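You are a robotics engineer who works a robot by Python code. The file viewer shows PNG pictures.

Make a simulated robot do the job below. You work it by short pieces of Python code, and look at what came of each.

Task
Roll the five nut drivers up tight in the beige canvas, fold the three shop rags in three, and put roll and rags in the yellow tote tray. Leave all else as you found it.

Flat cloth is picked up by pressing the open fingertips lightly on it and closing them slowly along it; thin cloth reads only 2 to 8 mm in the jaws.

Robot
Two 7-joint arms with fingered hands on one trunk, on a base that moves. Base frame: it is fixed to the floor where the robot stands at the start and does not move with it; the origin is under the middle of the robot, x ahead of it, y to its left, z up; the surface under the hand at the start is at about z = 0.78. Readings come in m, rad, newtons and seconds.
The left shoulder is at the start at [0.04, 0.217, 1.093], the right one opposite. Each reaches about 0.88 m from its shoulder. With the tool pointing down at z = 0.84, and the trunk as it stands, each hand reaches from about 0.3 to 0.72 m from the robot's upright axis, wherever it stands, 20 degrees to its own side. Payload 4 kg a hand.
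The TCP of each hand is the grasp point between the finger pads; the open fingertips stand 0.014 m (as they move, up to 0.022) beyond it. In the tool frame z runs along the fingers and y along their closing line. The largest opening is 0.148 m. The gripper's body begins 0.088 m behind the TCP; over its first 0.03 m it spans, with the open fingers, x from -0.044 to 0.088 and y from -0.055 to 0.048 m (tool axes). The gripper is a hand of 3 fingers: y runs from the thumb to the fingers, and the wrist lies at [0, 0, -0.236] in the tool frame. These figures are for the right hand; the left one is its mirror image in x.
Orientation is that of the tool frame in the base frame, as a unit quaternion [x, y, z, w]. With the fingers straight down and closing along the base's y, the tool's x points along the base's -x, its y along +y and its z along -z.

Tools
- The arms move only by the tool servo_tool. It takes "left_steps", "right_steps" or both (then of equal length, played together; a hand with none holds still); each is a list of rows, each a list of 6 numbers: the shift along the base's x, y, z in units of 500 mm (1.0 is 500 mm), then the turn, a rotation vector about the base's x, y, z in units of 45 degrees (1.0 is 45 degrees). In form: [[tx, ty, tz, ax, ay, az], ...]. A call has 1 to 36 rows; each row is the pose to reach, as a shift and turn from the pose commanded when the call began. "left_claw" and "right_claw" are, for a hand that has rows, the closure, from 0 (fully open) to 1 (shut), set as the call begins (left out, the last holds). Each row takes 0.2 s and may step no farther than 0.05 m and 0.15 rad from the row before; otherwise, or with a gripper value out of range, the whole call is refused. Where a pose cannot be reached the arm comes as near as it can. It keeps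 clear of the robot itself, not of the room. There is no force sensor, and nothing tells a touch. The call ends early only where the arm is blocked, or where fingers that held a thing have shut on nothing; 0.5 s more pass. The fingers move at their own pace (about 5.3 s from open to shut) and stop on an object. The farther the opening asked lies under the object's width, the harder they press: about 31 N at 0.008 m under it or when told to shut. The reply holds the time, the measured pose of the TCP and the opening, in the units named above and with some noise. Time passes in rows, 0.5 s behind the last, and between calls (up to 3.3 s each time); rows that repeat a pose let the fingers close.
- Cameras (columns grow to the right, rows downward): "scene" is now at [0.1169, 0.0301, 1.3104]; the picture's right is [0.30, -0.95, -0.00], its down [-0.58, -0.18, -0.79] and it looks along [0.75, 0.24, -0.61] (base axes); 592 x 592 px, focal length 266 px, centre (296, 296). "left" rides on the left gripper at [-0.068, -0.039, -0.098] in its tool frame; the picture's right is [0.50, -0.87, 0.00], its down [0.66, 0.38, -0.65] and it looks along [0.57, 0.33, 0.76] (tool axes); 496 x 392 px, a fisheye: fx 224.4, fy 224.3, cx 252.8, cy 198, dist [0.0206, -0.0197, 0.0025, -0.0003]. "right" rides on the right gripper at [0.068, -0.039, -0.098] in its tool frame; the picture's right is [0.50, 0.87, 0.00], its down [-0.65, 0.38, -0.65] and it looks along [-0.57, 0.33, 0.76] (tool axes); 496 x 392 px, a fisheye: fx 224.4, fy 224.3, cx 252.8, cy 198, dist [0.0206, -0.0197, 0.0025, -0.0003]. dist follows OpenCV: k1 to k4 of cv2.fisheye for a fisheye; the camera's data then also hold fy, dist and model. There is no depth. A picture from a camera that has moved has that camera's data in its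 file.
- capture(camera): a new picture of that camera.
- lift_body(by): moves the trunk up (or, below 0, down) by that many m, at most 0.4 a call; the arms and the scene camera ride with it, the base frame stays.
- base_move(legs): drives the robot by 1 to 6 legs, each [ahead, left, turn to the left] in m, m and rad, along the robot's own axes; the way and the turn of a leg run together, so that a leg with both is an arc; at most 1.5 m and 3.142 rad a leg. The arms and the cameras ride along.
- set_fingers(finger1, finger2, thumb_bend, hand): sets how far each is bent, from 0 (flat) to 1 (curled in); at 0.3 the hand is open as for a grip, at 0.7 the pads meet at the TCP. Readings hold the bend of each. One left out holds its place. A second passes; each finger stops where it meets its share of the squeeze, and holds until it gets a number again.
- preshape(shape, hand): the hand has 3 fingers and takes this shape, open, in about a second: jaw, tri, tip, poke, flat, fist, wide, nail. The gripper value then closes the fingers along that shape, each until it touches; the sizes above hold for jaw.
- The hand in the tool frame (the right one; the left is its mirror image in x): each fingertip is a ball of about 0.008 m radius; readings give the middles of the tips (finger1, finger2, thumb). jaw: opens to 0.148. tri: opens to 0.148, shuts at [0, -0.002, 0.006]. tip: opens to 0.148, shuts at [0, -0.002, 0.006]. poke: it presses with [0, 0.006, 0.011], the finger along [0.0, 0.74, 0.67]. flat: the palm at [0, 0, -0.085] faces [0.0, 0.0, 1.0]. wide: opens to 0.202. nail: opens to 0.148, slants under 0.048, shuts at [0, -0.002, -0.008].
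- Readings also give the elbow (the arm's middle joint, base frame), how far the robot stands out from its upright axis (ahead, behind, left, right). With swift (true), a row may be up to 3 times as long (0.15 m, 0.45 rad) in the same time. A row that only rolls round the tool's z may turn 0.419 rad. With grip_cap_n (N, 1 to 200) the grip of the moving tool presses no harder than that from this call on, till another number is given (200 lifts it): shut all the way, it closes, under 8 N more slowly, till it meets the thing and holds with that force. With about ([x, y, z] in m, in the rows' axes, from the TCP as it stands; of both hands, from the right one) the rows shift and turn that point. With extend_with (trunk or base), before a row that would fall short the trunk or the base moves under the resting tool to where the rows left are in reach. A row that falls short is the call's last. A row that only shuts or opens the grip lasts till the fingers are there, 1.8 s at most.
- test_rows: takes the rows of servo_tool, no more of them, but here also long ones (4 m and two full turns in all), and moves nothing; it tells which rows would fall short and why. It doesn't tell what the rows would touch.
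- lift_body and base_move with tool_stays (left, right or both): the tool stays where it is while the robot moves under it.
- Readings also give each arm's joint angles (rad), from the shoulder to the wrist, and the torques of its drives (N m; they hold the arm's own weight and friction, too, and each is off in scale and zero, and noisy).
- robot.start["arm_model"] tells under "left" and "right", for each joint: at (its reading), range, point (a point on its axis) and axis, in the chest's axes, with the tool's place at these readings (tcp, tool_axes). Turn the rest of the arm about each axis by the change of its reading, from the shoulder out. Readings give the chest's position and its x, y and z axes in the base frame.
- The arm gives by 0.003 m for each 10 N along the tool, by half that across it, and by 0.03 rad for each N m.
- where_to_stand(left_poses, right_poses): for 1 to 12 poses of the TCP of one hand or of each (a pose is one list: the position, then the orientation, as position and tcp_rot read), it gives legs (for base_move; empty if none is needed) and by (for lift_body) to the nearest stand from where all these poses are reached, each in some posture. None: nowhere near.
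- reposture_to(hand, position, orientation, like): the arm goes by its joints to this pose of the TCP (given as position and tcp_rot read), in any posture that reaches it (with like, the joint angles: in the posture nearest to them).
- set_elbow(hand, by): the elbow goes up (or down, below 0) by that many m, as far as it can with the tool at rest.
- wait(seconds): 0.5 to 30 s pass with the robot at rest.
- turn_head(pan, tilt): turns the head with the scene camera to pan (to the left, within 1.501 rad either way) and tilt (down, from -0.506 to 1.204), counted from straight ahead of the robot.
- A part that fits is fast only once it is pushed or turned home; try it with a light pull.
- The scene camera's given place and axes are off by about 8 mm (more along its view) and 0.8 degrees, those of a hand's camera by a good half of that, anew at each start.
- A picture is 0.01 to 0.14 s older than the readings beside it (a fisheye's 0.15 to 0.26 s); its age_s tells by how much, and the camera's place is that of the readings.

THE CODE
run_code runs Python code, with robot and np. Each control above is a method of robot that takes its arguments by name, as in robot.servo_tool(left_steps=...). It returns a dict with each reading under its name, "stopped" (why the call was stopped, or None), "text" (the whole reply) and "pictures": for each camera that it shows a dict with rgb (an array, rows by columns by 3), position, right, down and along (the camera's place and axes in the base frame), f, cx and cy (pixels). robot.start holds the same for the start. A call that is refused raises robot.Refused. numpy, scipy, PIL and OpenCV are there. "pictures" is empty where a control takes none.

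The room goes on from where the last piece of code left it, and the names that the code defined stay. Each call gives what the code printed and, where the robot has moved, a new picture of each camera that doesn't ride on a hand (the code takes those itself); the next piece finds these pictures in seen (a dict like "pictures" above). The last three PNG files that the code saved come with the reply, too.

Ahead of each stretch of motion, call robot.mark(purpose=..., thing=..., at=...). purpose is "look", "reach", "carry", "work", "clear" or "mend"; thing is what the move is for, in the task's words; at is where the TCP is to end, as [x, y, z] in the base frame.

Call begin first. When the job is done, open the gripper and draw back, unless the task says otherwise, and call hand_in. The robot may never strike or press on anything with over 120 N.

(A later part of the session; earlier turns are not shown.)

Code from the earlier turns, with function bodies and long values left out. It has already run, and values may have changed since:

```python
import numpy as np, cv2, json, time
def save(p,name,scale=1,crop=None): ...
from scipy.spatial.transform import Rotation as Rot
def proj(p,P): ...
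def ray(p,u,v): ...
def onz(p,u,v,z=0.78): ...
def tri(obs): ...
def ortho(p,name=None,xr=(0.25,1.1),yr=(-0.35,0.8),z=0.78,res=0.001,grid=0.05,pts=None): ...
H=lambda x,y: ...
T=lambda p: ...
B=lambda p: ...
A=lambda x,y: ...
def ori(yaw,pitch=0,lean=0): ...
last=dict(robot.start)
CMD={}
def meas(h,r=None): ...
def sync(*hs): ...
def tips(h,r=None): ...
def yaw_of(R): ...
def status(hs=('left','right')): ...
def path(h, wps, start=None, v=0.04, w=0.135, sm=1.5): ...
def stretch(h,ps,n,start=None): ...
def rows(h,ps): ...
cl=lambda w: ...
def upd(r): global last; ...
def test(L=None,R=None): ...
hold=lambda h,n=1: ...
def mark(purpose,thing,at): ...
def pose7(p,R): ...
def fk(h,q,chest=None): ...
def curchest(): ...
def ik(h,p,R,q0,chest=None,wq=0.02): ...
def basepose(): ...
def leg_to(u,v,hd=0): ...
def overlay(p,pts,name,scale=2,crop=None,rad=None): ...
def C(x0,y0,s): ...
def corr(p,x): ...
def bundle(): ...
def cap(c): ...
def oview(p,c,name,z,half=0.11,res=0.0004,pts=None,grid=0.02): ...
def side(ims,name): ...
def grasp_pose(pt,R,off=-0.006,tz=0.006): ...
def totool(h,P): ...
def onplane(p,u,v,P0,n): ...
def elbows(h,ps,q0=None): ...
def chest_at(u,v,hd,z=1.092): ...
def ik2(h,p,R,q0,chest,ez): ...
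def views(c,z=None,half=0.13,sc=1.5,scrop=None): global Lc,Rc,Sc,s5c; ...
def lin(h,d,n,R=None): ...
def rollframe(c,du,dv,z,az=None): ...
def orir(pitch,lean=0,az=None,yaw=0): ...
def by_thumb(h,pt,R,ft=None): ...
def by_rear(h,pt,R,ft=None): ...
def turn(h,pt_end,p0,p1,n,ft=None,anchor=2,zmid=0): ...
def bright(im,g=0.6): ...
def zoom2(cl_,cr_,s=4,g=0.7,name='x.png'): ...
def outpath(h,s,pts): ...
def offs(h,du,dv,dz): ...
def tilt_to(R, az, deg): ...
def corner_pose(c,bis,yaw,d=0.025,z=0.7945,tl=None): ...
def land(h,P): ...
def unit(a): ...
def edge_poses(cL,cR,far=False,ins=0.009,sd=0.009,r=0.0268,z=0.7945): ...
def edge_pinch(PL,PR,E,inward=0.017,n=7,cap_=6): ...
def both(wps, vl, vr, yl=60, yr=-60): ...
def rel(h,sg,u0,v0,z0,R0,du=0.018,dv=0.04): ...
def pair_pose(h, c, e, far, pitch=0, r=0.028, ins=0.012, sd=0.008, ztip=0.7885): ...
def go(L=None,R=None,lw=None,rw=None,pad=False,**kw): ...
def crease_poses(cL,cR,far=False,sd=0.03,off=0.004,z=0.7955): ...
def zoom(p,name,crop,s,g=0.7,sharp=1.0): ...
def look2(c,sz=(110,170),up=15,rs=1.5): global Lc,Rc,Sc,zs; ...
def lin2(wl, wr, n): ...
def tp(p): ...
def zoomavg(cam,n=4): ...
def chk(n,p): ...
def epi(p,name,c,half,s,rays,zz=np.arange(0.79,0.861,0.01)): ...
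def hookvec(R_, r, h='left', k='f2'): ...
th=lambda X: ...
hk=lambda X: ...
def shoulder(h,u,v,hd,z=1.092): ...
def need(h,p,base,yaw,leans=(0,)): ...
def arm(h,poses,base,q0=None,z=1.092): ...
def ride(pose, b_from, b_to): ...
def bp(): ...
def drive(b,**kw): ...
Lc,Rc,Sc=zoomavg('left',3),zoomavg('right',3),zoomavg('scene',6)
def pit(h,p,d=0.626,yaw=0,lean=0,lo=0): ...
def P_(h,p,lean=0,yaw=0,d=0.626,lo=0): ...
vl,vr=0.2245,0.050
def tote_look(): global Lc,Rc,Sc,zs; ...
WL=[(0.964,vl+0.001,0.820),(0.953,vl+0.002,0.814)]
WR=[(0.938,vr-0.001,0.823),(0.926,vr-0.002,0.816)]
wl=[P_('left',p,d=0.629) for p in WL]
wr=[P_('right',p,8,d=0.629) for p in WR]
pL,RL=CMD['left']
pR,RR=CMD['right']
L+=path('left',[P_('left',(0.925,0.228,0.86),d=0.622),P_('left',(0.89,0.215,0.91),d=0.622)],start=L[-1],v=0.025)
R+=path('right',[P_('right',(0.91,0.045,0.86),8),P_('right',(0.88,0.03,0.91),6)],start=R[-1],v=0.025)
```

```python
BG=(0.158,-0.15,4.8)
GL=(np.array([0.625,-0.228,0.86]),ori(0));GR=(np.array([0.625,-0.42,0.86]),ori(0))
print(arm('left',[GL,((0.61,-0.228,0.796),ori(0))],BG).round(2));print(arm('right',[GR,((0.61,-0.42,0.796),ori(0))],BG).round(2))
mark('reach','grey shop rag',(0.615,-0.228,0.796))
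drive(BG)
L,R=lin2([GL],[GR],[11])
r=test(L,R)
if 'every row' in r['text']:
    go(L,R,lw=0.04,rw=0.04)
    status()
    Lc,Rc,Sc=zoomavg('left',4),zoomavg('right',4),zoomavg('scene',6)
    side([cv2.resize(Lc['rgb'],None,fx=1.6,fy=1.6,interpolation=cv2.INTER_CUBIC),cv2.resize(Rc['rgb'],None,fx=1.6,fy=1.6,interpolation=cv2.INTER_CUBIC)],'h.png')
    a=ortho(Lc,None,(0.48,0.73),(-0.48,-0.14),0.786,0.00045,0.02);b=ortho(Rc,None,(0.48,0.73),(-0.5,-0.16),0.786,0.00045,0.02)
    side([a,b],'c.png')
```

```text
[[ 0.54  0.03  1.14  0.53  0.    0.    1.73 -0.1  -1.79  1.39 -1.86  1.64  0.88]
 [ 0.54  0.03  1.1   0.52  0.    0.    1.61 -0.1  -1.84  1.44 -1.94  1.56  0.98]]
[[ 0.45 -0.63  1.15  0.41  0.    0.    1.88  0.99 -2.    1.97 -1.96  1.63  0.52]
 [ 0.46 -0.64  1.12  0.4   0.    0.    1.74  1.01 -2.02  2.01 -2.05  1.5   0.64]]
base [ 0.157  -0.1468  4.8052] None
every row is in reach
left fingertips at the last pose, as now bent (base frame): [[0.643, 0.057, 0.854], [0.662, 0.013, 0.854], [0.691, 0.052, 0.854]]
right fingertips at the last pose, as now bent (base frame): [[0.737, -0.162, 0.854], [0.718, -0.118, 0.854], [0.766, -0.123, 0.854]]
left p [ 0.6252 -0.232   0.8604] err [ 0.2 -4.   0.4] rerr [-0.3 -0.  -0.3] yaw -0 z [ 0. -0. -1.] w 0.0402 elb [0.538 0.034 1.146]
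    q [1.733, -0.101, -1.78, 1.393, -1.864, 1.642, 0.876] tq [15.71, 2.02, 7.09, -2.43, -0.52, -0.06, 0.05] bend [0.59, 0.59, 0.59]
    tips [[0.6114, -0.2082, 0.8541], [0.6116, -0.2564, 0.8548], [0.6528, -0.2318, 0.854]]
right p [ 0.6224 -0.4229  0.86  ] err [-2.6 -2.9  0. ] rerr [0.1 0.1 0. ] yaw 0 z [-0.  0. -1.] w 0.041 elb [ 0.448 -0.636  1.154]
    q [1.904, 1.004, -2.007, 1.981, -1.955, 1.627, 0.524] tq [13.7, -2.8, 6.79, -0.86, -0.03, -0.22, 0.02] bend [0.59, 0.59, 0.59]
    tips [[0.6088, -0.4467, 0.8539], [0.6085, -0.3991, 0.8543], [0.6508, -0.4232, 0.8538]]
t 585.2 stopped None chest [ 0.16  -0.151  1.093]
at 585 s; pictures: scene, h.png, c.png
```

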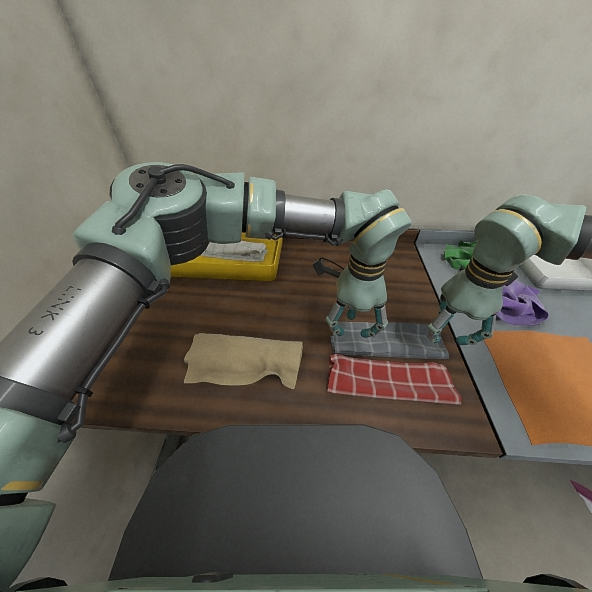

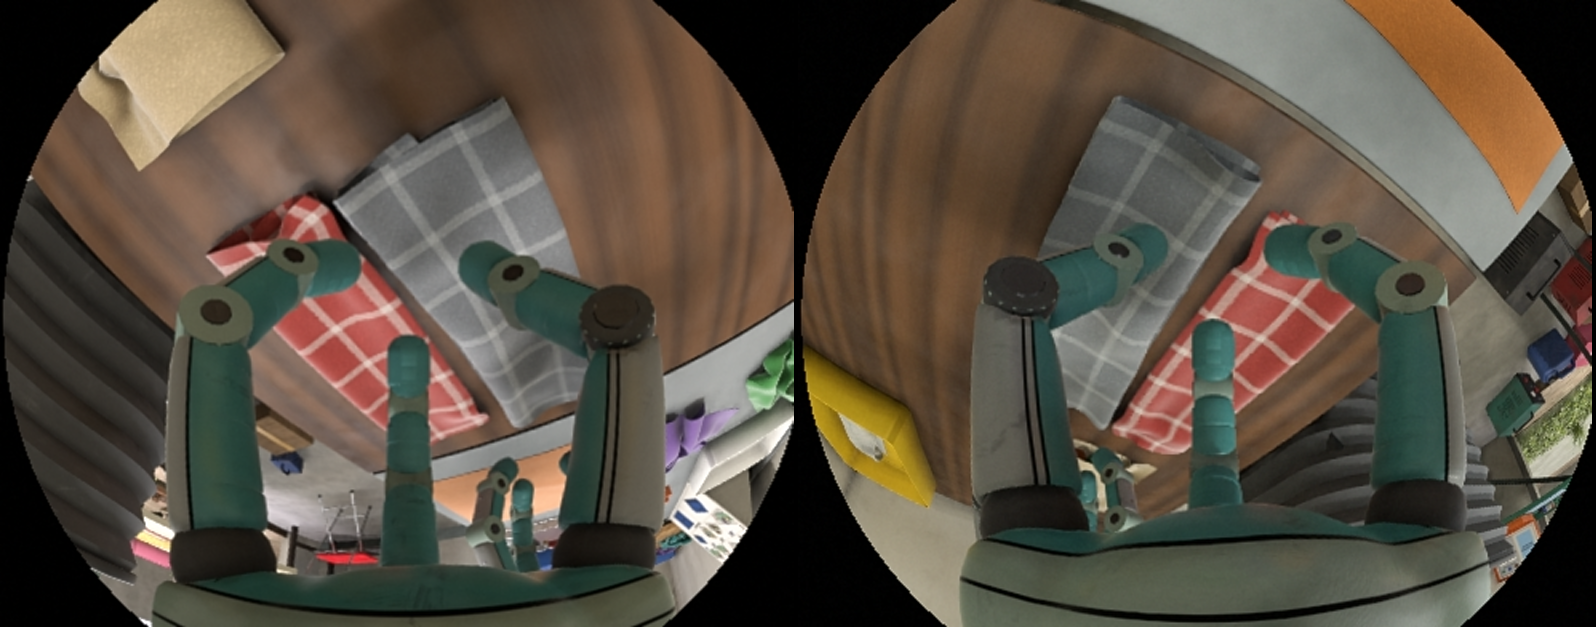

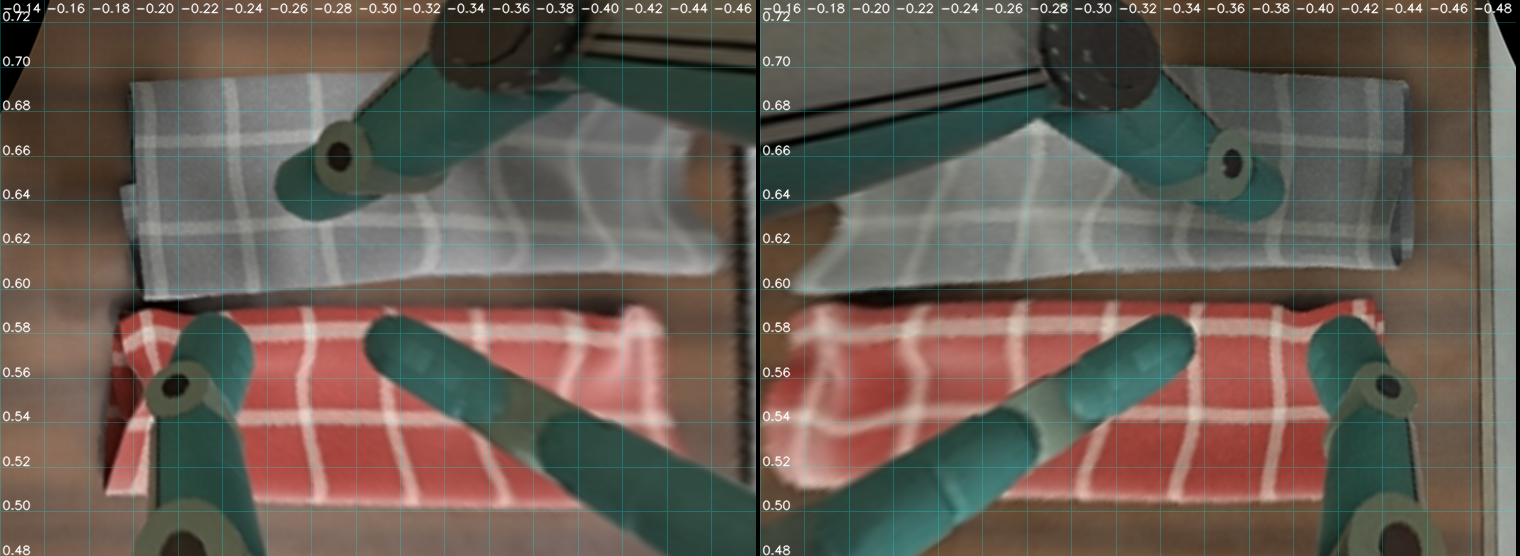

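```python
sync();CMD['left']=(CMD['left'][0],ori(0));CMD['right']=(CMD['right'][0],ori(0))
PL=(np.array([0.6135,-0.236,0.7962]),ori(0));PR=(np.array([0.6195,-0.419,0.7962]),ori(0))
L,R=lin2([(PL[0]+[0.002,0,0.022],PL[1]),PL],[(PR[0]+[0.001,0,0.022],PR[1]),PR],[2,2])
go(L,R)
print(meas('left')[0].round(4),meas('right')[0].round(4))
Lc,Rc=cap('left'),cap('right');side([Lc['rgb'],Rc['rgb']],'a.png')
go(hold('left',2),hold('right',2),lw=0,rw=0,grip_cap_n=8)
print(last['left_bend'],last['right_bend'])
mark('carry','grey shop rag',(0.94,0.225,0.825))
L,R=lin2([((0.63,-0.236,0.83),ori(0,3)),((0.665,-0.232,0.885),ori(0,8))],[((0.635,-0.418,0.83),ori(0,3)),((0.668,-0.413,0.885),ori(0,8))],[3,3])
go(L,R)
status()
Lc,Rc,Sc=zoomavg('left',2),zoomavg('right',2),zoomavg('scene',4)
side([cv2.resize(Lc['rgb'],None,fx=1.6,fy=1.6,interpolation=cv2.INTER_CUBIC),cv2.resize(Rc['rgb'],None,fx=1.6,fy=1.6,interpolation=cv2.INTER_CUBIC)],'h.png')
zs=zoom(Sc,'s.png',(310,270,480,380),7,g=1.0)
```

```text
[ 0.6131 -0.2359  0.797 ] [ 0.6194 -0.4189  0.7971]
[0.68, 0.67, 0.68] [0.69, 0.68, 0.7]
left p [ 0.6644 -0.2322  0.8848] err [-0.6 -0.2 -0.2] rerr [-0.2 -0.2 -0.5] yaw -1 z [ 0.14 -0.01 -0.99] w 0.0046 elb [0.534 0.03  1.166]
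    q [1.792, -0.11, -1.794, 1.361, -1.922, 1.602, 0.883] tq [15.84, 3.79, 6.68, -3.0, -0.67, 0.02, 0.03] bend [0.68, 0.67, 0.68]
    tips [[0.6594, -0.2228, 0.8784], [0.6604, -0.2433, 0.877], [0.6772, -0.233, 0.8807]]
right p [ 0.6676 -0.4131  0.8852] err [-0.4 -0.1  0.2] rerr [-0.3  0.1 -0. ] yaw 0 z [ 0.14 -0.01 -0.99] w 0.0014 elb [ 0.457 -0.626  1.165]
    q [1.937, 0.96, -1.983, 1.932, -2.009, 1.585, 0.557] tq [15.33, -3.68, 7.01, -1.4, 0.0, -0.15, -0.02] bend [0.7, 0.69, 0.7]
    tips [[0.6624, -0.4191, 0.8781], [0.6619, -0.4036, 0.8794], [0.6772, -0.4128, 0.8808]]
t 591.3 stopped None chest [ 0.16  -0.151  1.092]
at 591 s; pictures: scene, a.png, h.png, s.png
```

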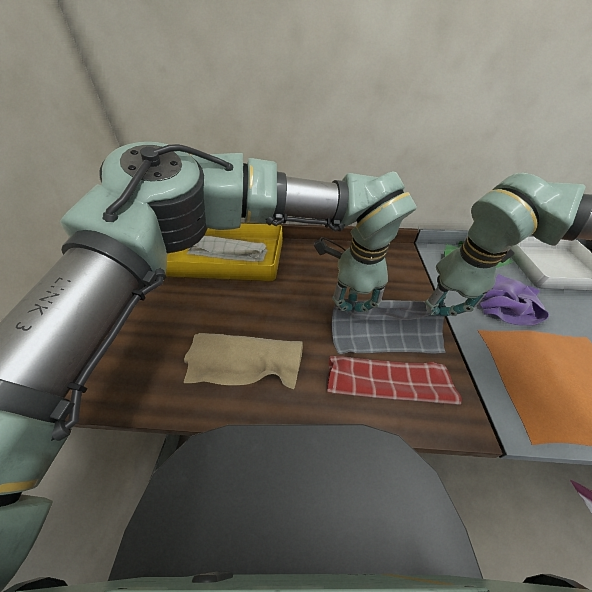

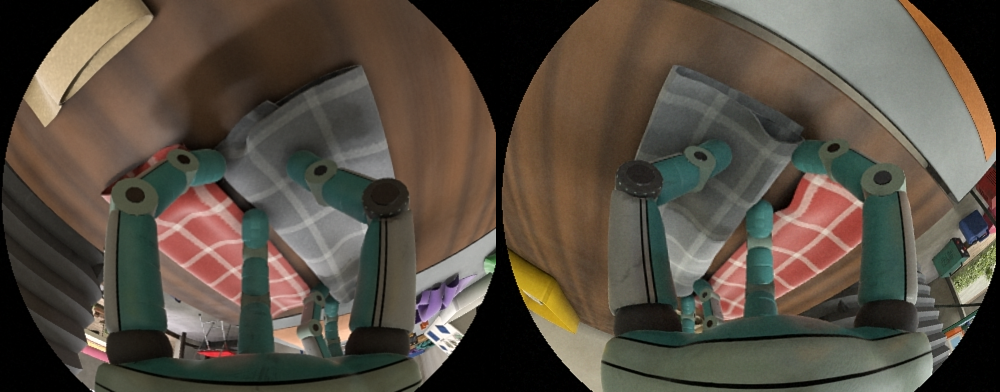

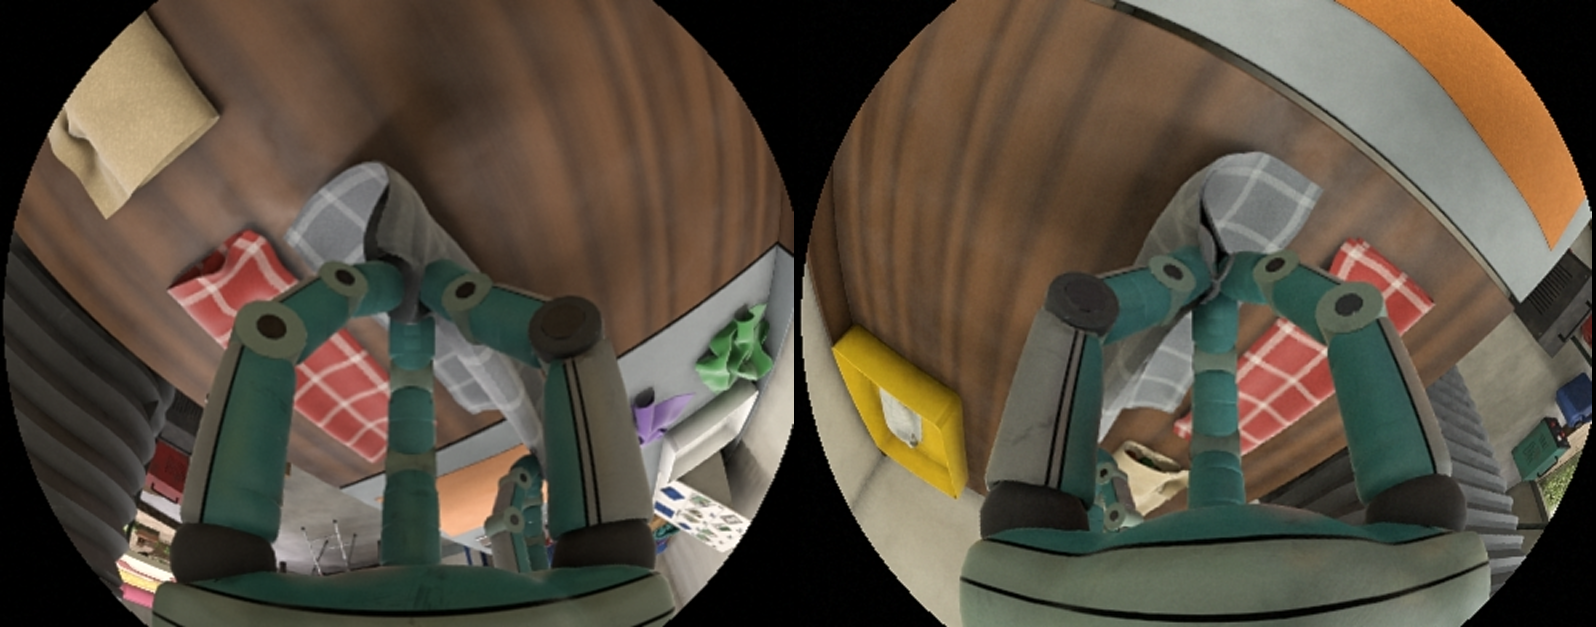

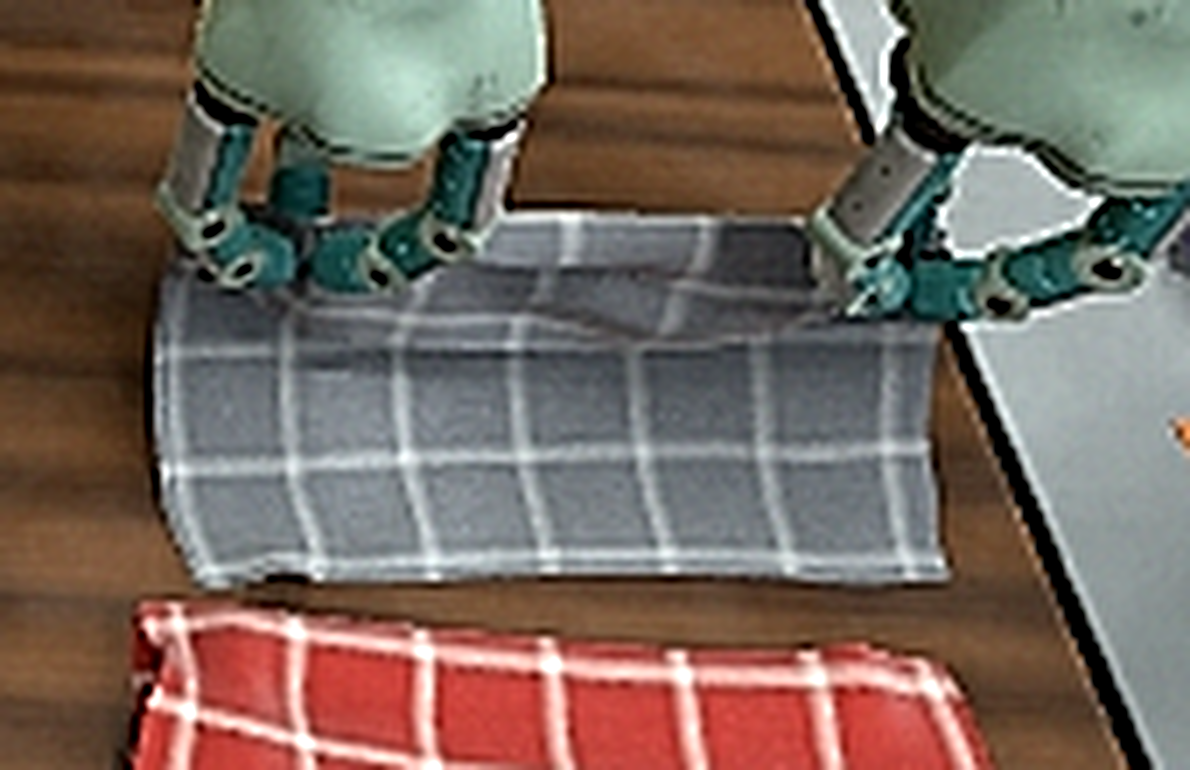

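```python
b0=bp();BT=(0.158,0.008,4.8)
HL=((0.885,0.2325,1.04),ori(0,26));HR=((0.885,0.052,1.04),ori(0,28,5))
hl,hr=ride(HL,BT,b0),ride(HR,BT,b0)
print(hl[0],hr[0],arm('left',[HL],BT).round(3),arm('right',[HR],BT).round(3))
L,R=lin2([((0.69,-0.225,0.96),ori(0,10)),((0.73,-0.16,1.03),ori(0,14)),hl],[((0.692,-0.4055,0.96),ori(0,10)),((0.73,-0.3405,1.03),ori(0,14)),hr],[3,3,9])
r=test(L,R)
if 'every row' in r['text']:
    go(L,R)
    e=ride((T(last['left_elbow']),Rot.identity()),b0,BT)[0];print('elbow after',e)
    status()
    Sc=cap('scene')
    zs=zoom(Sc,'s.png',(180,160,350,310),7,g=1.0)
```

```text
[0.8837 0.0786 1.04  ] [ 0.8839 -0.1019  1.04  ] [[ 0.518  0.313  1.205  0.618  0.     0.     1.899  0.237 -1.809  0.736 -1.864  1.532 -0.036]] [[ 0.559 -0.141  1.205  0.621  0.     0.     1.898 -0.014 -1.799  0.695 -1.906  1.511  0.342]]
every row is in reach
left fingertips at the last pose, as now bent (base frame): [[0.769, 0.437, 1.032], [0.779, 0.419, 1.031], [0.788, 0.435, 1.04]]
right fingertips at the last pose, as now bent (base frame): [[0.85, 0.259, 1.03], [0.842, 0.272, 1.033], [0.859, 0.269, 1.039]]
elbow after [0.5116 0.3208 1.211 ]
left p [0.8831 0.0791 1.0394] err [-0.6  0.5 -0.6] rerr [-0.1 -0.2 -0.6] yaw -1 z [ 0.44 -0.01 -0.9 ] w 0.0046 elb [0.51  0.167 1.211]
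    q [1.923, 0.267, -1.831, 0.798, -1.845, 1.51, -0.007] tq [19.25, 1.56, 5.13, -2.83, -0.73, -0.26, 0.01] bend [0.7, 0.68, 0.68]
    tips [[0.881, 0.0877, 1.0314], [0.8817, 0.0689, 1.0311], [0.8951, 0.0791, 1.0391]]
right p [ 0.8838 -0.1019  1.0398] err [-0.1 -0.  -0.2] rerr [-0.3  0.2 -0.3] yaw -0 z [ 0.47  0.08 -0.88] w 0.0014 elb [ 0.555 -0.3    1.209]
    q [1.909, -0.009, -1.791, 0.721, -1.922, 1.52, 0.361] tq [21.45, 2.49, 3.22, -1.57, -0.4, -0.59, 0.0] bend [0.7, 0.69, 0.7]
    tips [[0.8816, -0.1074, 1.0309], [0.8815, -0.0929, 1.0332], [0.8943, -0.1011, 1.039]]
t 596.0 stopped None chest [ 0.161 -0.148  1.093]
at 596 s; pictures: scene, s.png
```

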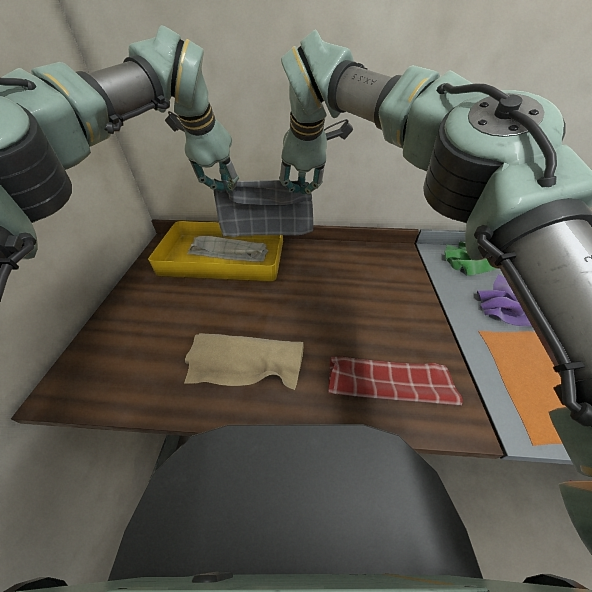

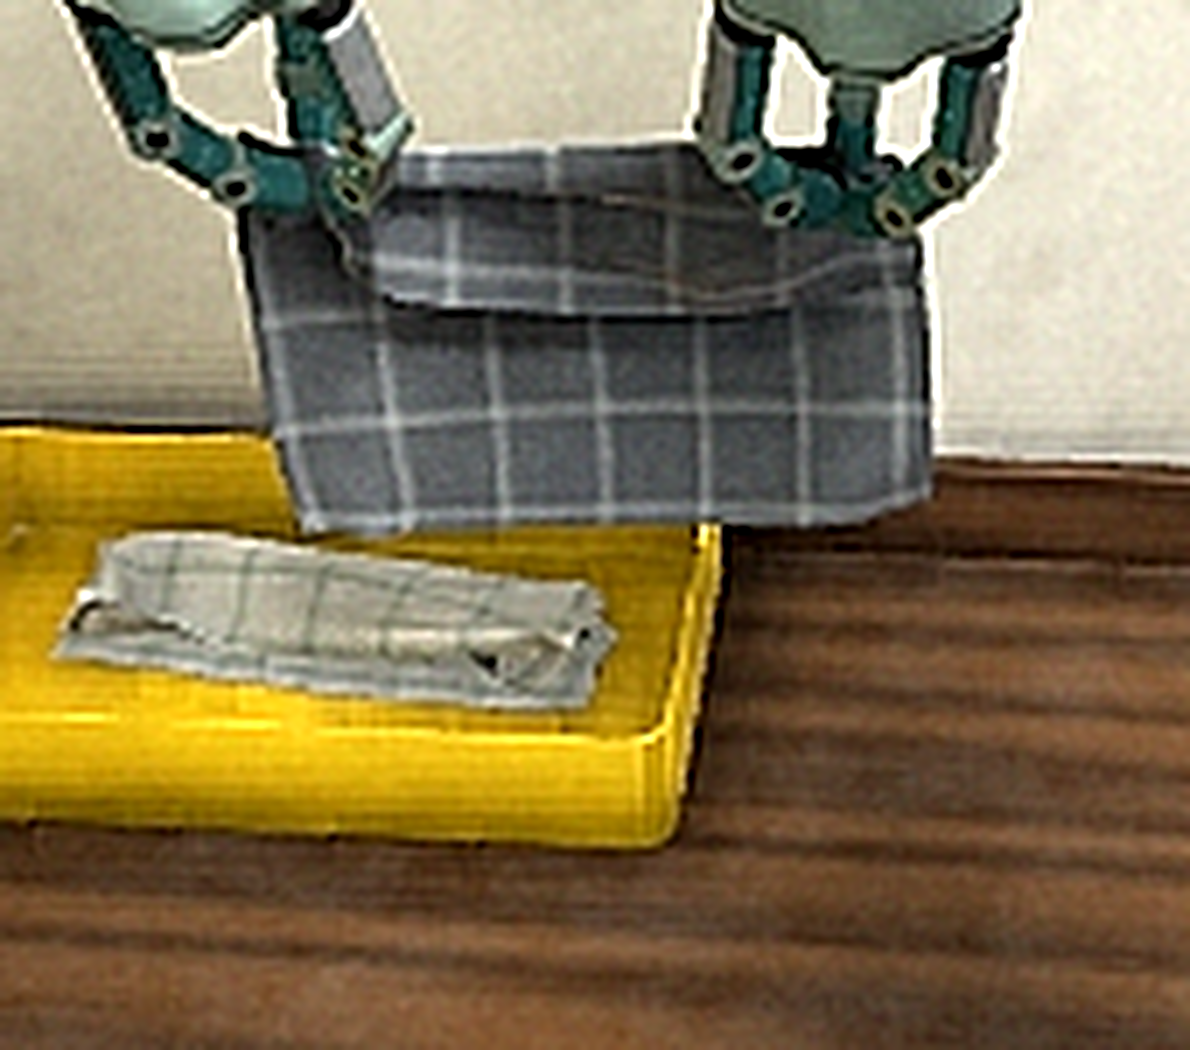

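```python
drive(BT)
status()
Lc,Rc,Sc=zoomavg('left',4),zoomavg('right',4),zoomavg('scene',8)
zs=zoom(Sc,'s.png',(195,160,335,290),8,g=0.8)
zl=zoom(Lc,'a.png',(170,70,330,230),6,g=0.7);zr=zoom(Rc,'b.png',(190,70,350,230),6,g=0.7)
```

```text
base [0.1517 0.0083 4.6333] None
left p [0.8859 0.2318 1.0392] err [ 6.6  1.1 -0.8] rerr [-0.2 -0.2 -0.6] yaw -1 z [ 0.44 -0.01 -0.9 ] w 0.0046 elb [0.513 0.318 1.211]
    q [1.923, 0.265, -1.831, 0.792, -1.843, 1.511, -0.009] tq [18.93, 0.84, 5.43, -3.14, -0.72, -0.36, -0.01] bend [0.7, 0.68, 0.68]
    tips [[0.8839, 0.2404, 1.0312], [0.8845, 0.2216, 1.0309], [0.8979, 0.2317, 1.0389]]
right p [0.8854 0.0513 1.0394] err [ 6.6  1.1 -0.6] rerr [-0.3  0.1 -0.3] yaw -0 z [ 0.47  0.08 -0.88] w 0.0014 elb [ 0.556 -0.147  1.209]
    q [1.909, -0.01, -1.791, 0.721, -1.922, 1.52, 0.363] tq [21.61, 2.63, 3.62, -1.91, -0.4, -0.51, -0.02] bend [0.7, 0.69, 0.7]
    tips [[0.8832, 0.0458, 1.0305], [0.8832, 0.0603, 1.0328], [0.8959, 0.052, 1.0386]]
t 598.8 stopped None chest [0.163 0.008 1.093]
at 599 s; pictures: scene, s.png, a.png, b.png
```

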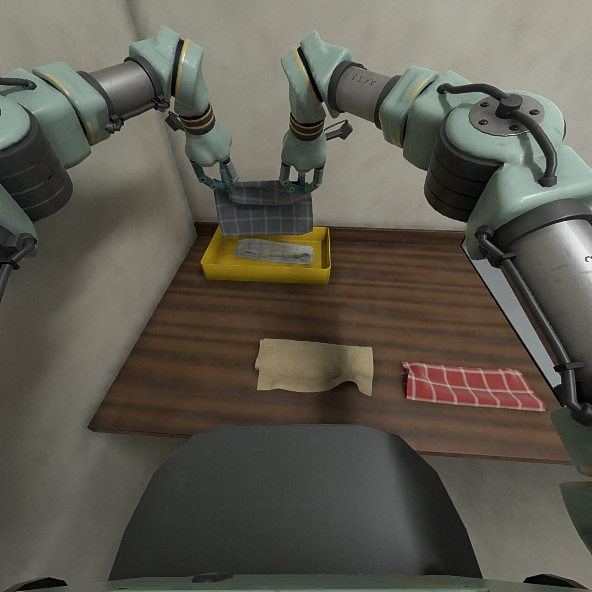

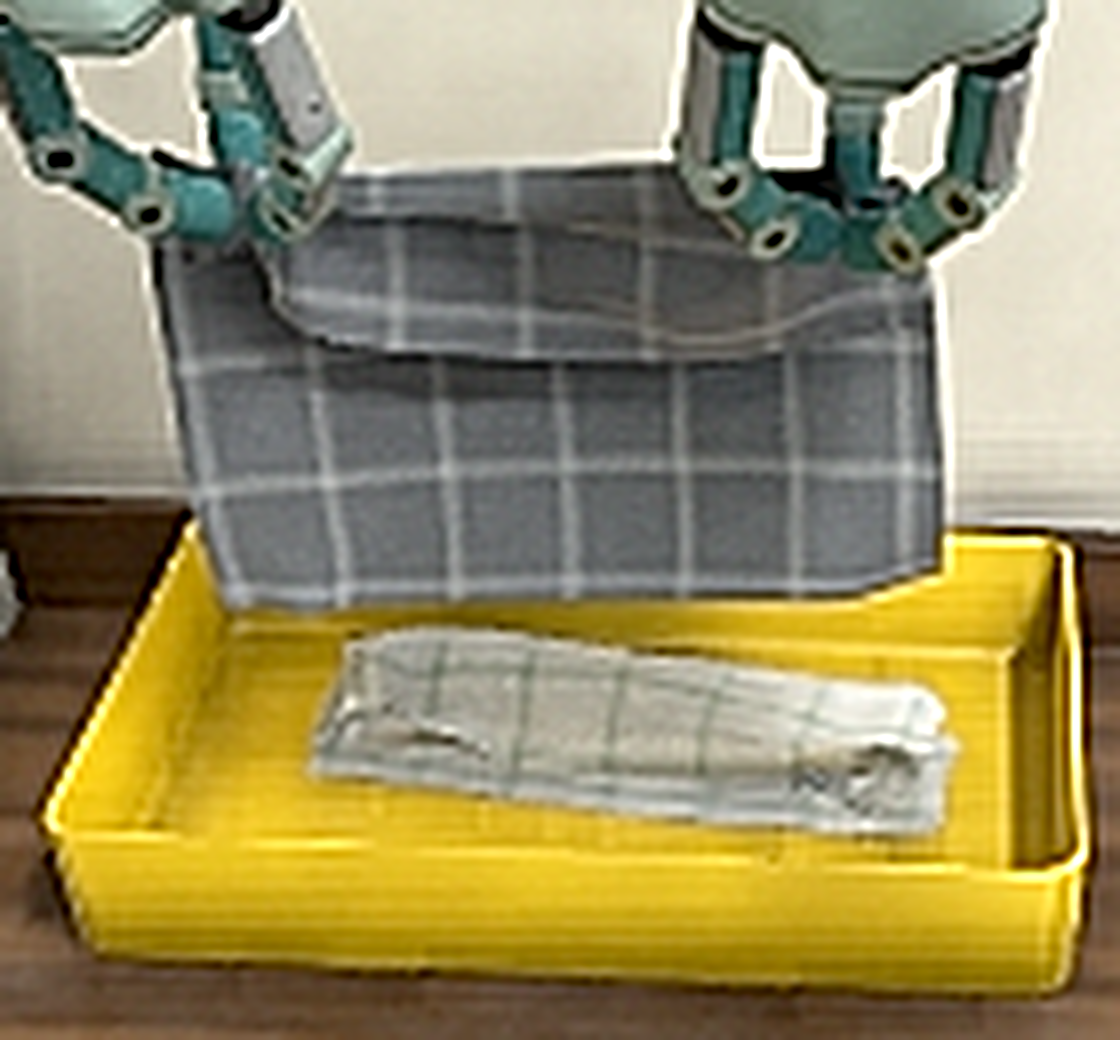

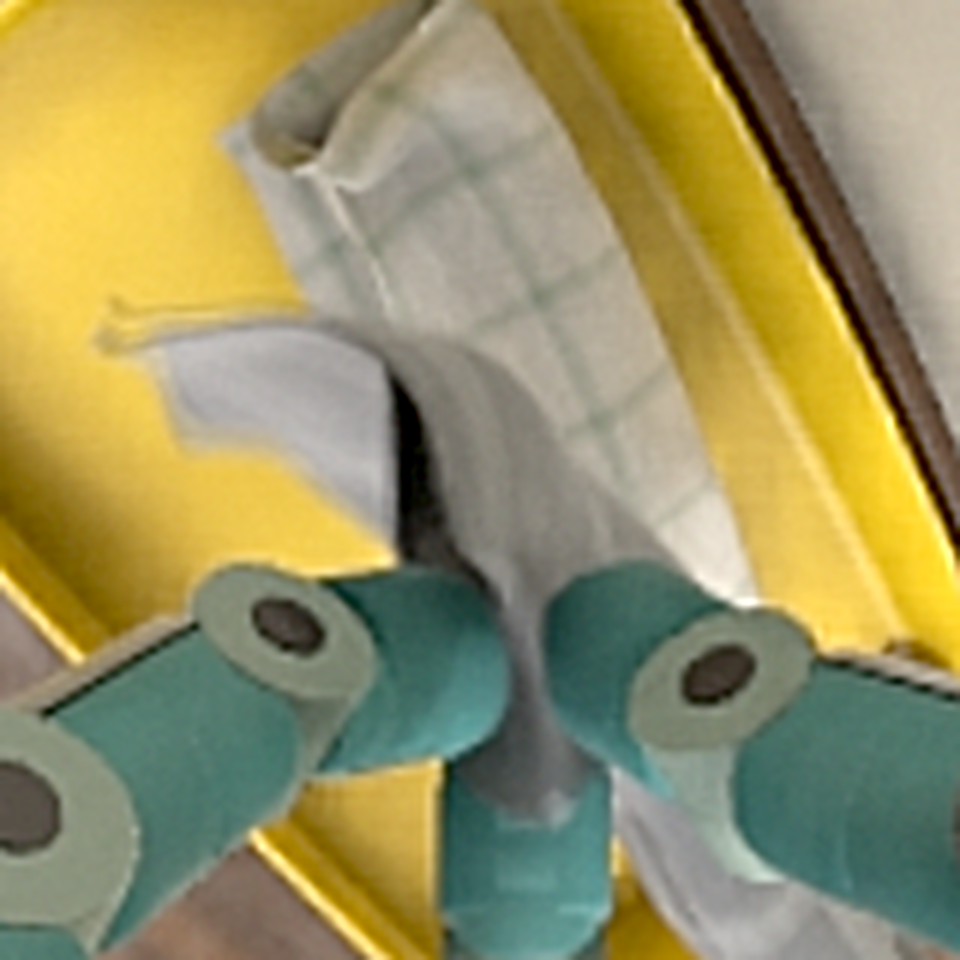

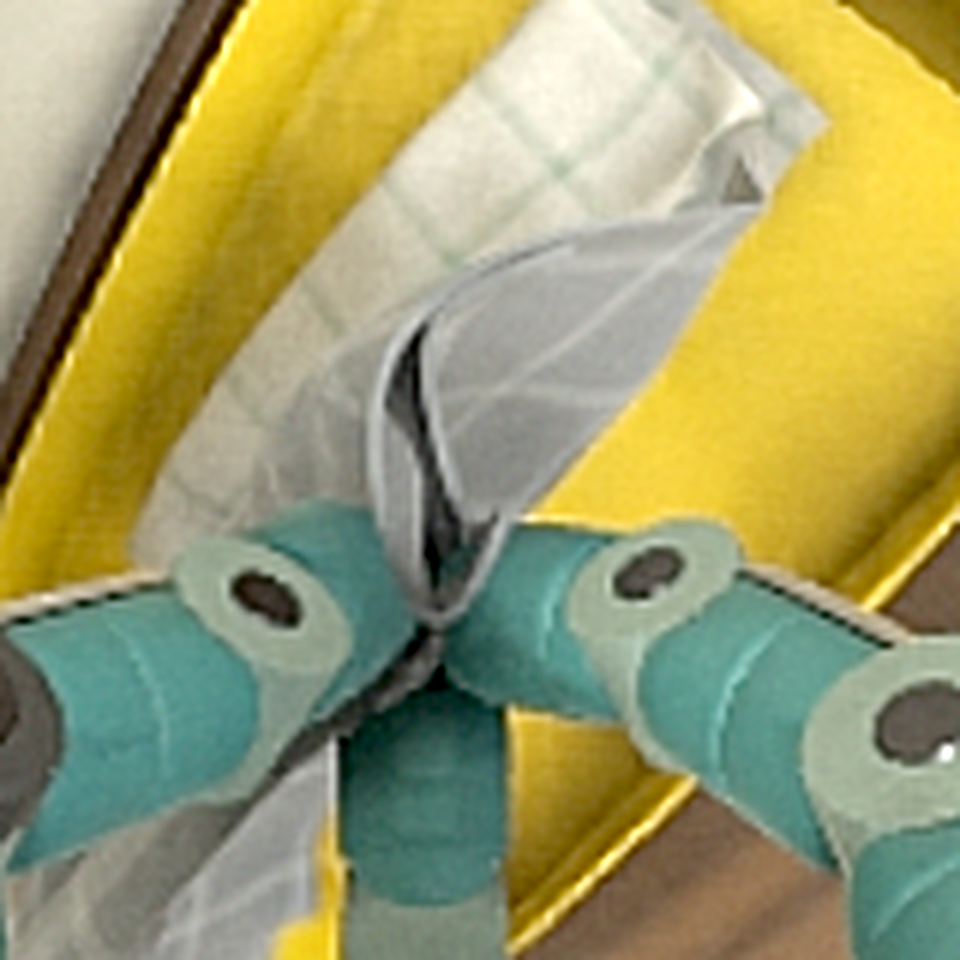

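```python
def resync():
    for h in('left','right'):
        CMD[h]=(meas(h)[0],CMD[h][1] if (meas(h)[1]*CMD[h][1].inv()).magnitude()<0.015 else meas(h)[1])
def bp():
    p,a=basepose();c=T(last['chest position']);return (float(c[0]-0.005),float(c[1]-0.001),float(np.degrees(a)))
resync();print(bp())
Lc,Rc,Sc=cap('left'),cap('right'),zoomavg('scene',3)
zs=zoom(Sc,'s.png',(195,160,335,290),8,g=0.8)
zl=zoom(Lc,'a.png',(170,70,330,230),6,g=0.7);zr=zoom(Rc,'b.png',(190,70,350,230),6,g=0.7)
print('BL',tri([(Sc,*zs(228,610)),(Lc,*zl(110,335))]))
print('BR',tri([(Sc,*zs(943,572)),(Rc,*zr(765,207))]))
print('BR2',tri([(Sc,*zs(860,600)),(Rc,*zr(665,370))]))
for u in(0.87,0.885,0.90):
    o=np.array(Sc['position']);print(u,[ (o+ray(Sc,*zs(*q))*(u-o[0])/ray(Sc,*zs(*q))[0]).round(3).tolist() for q in[(570,600),(565,472),(560,360),(510,170)]])
```

```text
(0.1577208287975493, 0.007066714042201549, 4.633298197514998)
BL (array([0.8794, 0.2574, 0.8955]), [array([ 0.4, -0.2]), array([-1. , -0.4])])
BR (array([0.9016, 0.0195, 0.9077]), [array([-0.8, -0.2]), array([ 1.6, -1.5])])
BR2 (array([0.8966, 0.0517, 0.9012]), [array([-2.5, -1.1]), array([ 5.1, -4.2])])
0.87 [[0.87, 0.139, 0.911], [0.87, 0.137, 0.957], [0.87, 0.135, 0.994], [0.87, 0.144, 1.051]]
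0.885 [[0.885, 0.142, 0.901], [0.885, 0.14, 0.949], [0.885, 0.138, 0.987], [0.885, 0.148, 1.044]]
0.9 [[0.9, 0.145, 0.891], [0.9, 0.143, 0.94], [0.9, 0.141, 0.979], [0.9, 0.151, 1.038]]
at 600 s; pictures: s.png, a.png, b.png
```

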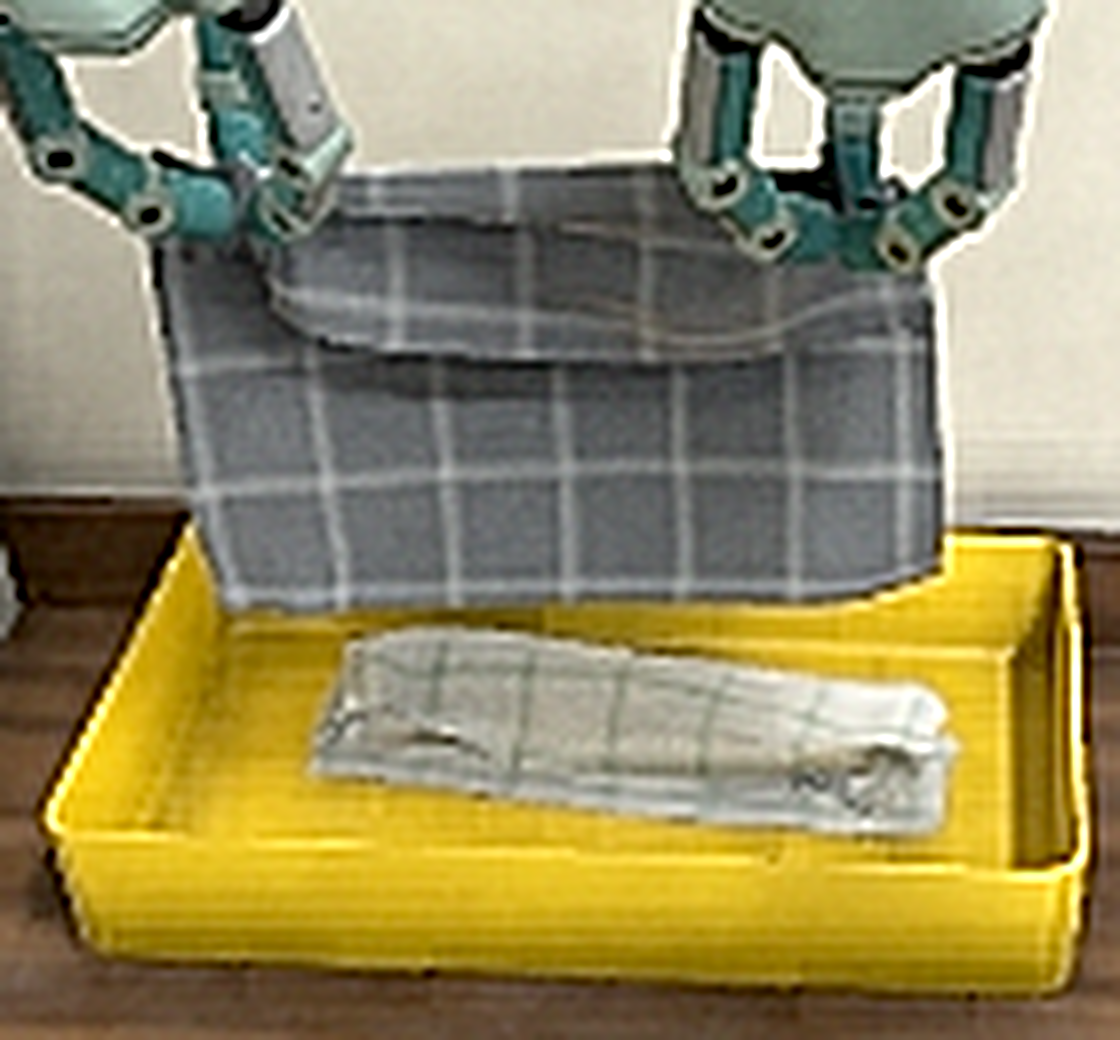

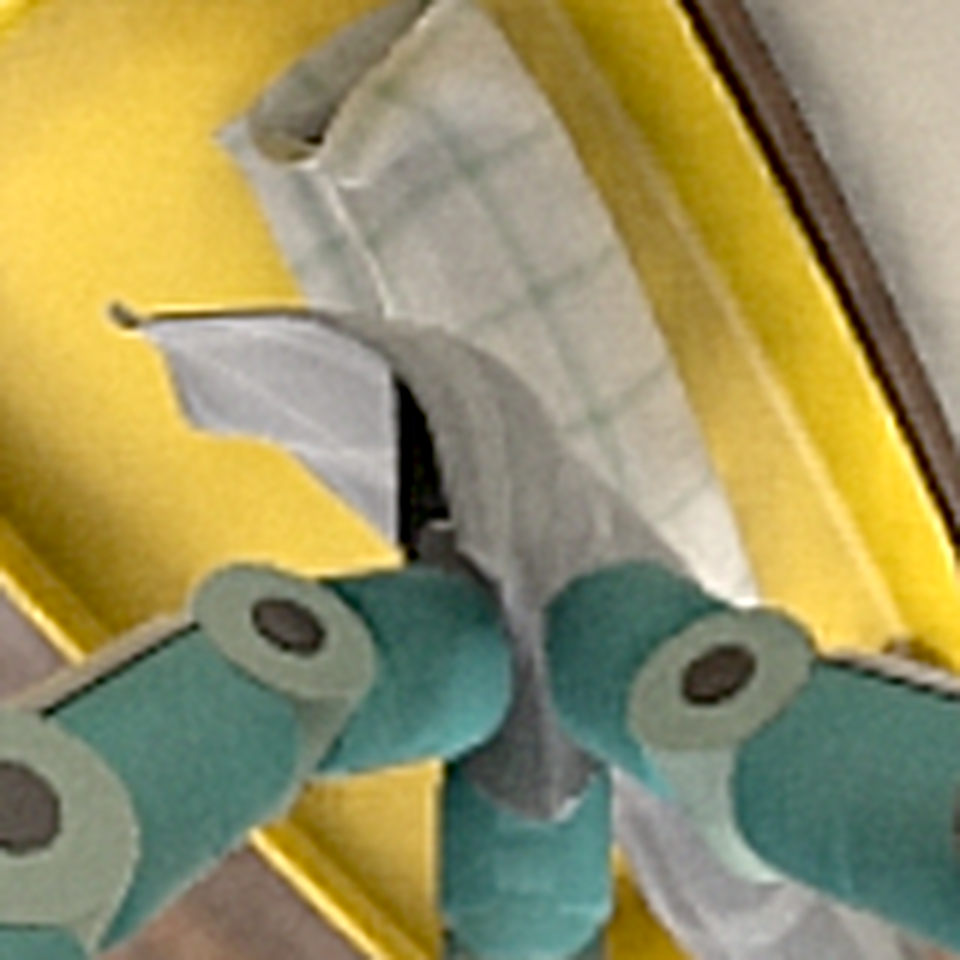

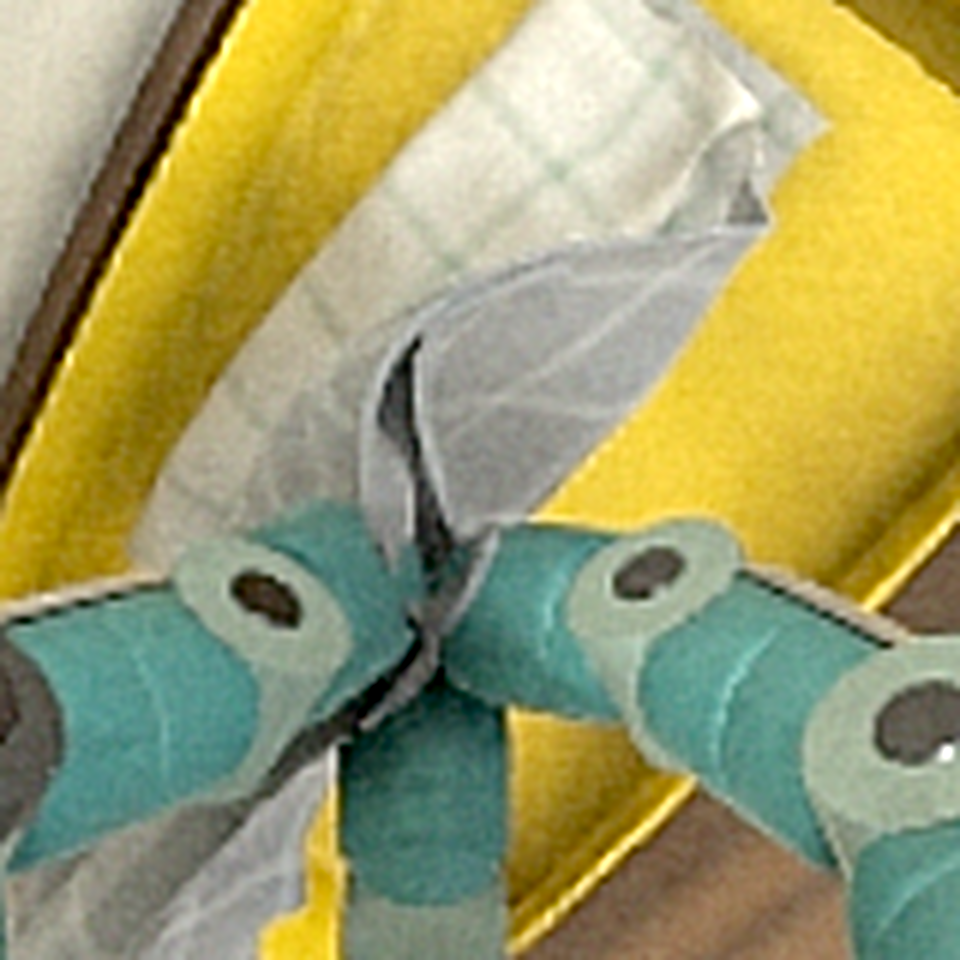

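```python
vl,vr=0.2335,0.053
WL=[(0.920,vl,0.935),(0.942,vl,0.900),(0.977,vl,0.872)]
WR=[(0.897,vr,0.930),(0.923,vr,0.897),(0.966,vr,0.868)]
wl=[P_('left',p,d=0.627) for p in WL];wr=[P_('right',p,6,d=0.629) for p in WR]
L,R=lin2(wl,wr,[5,3,3])
r=test(L,R)
if 'every row' in r['text']:
    go(L,R)
    status()
    tote_look()
```

```text
every row is in reach
left fingertips at the last pose, as now bent (base frame): [[0.796, 0.616, 0.865], [0.804, 0.6, 0.864], [0.81, 0.613, 0.876]]
right fingertips at the last pose, as now bent (base frame): [[0.865, 0.434, 0.858], [0.857, 0.447, 0.861], [0.871, 0.444, 0.87]]
left p [0.9781 0.2317 0.8717] err [ 1.1 -1.8 -0.3] rerr [-0.   0.  -0.5] yaw -0 z [ 0.71 -0.01 -0.7 ] w 0.0046 elb [0.536 0.305 1.079]
    q [1.545, 0.223, -1.768, 0.682, -2.053, 0.813, 0.368] tq [19.83, 1.07, 4.88, -2.48, -0.72, -0.48, -0.04] bend [0.7, 0.68, 0.68]
    tips [[0.9788, 0.2403, 0.8635], [0.9796, 0.2215, 0.8634], [0.9896, 0.2317, 0.8754]]
right p [0.9658 0.0519 0.8675] err [-0.2 -1.1 -0.5] rerr [-0.1  0.2 -0.3] yaw -0 z [ 0.69  0.1  -0.71] w 0.0014 elb [ 0.572 -0.135  1.081]
    q [1.557, -0.04, -1.845, 0.634, -2.189, 0.932, 0.738] tq [22.87, -0.04, 3.55, -1.16, -0.39, -0.48, -0.05] bend [0.7, 0.69, 0.7]
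    tips [[0.9663, 0.0465, 0.8582], [0.9654, 0.061, 0.8607], [0.9761, 0.0527, 0.8697]]
t 604.0 stopped None chest [0.163 0.007 1.093]
at 604 s; pictures: scene, h.png, s.png, c.png
```

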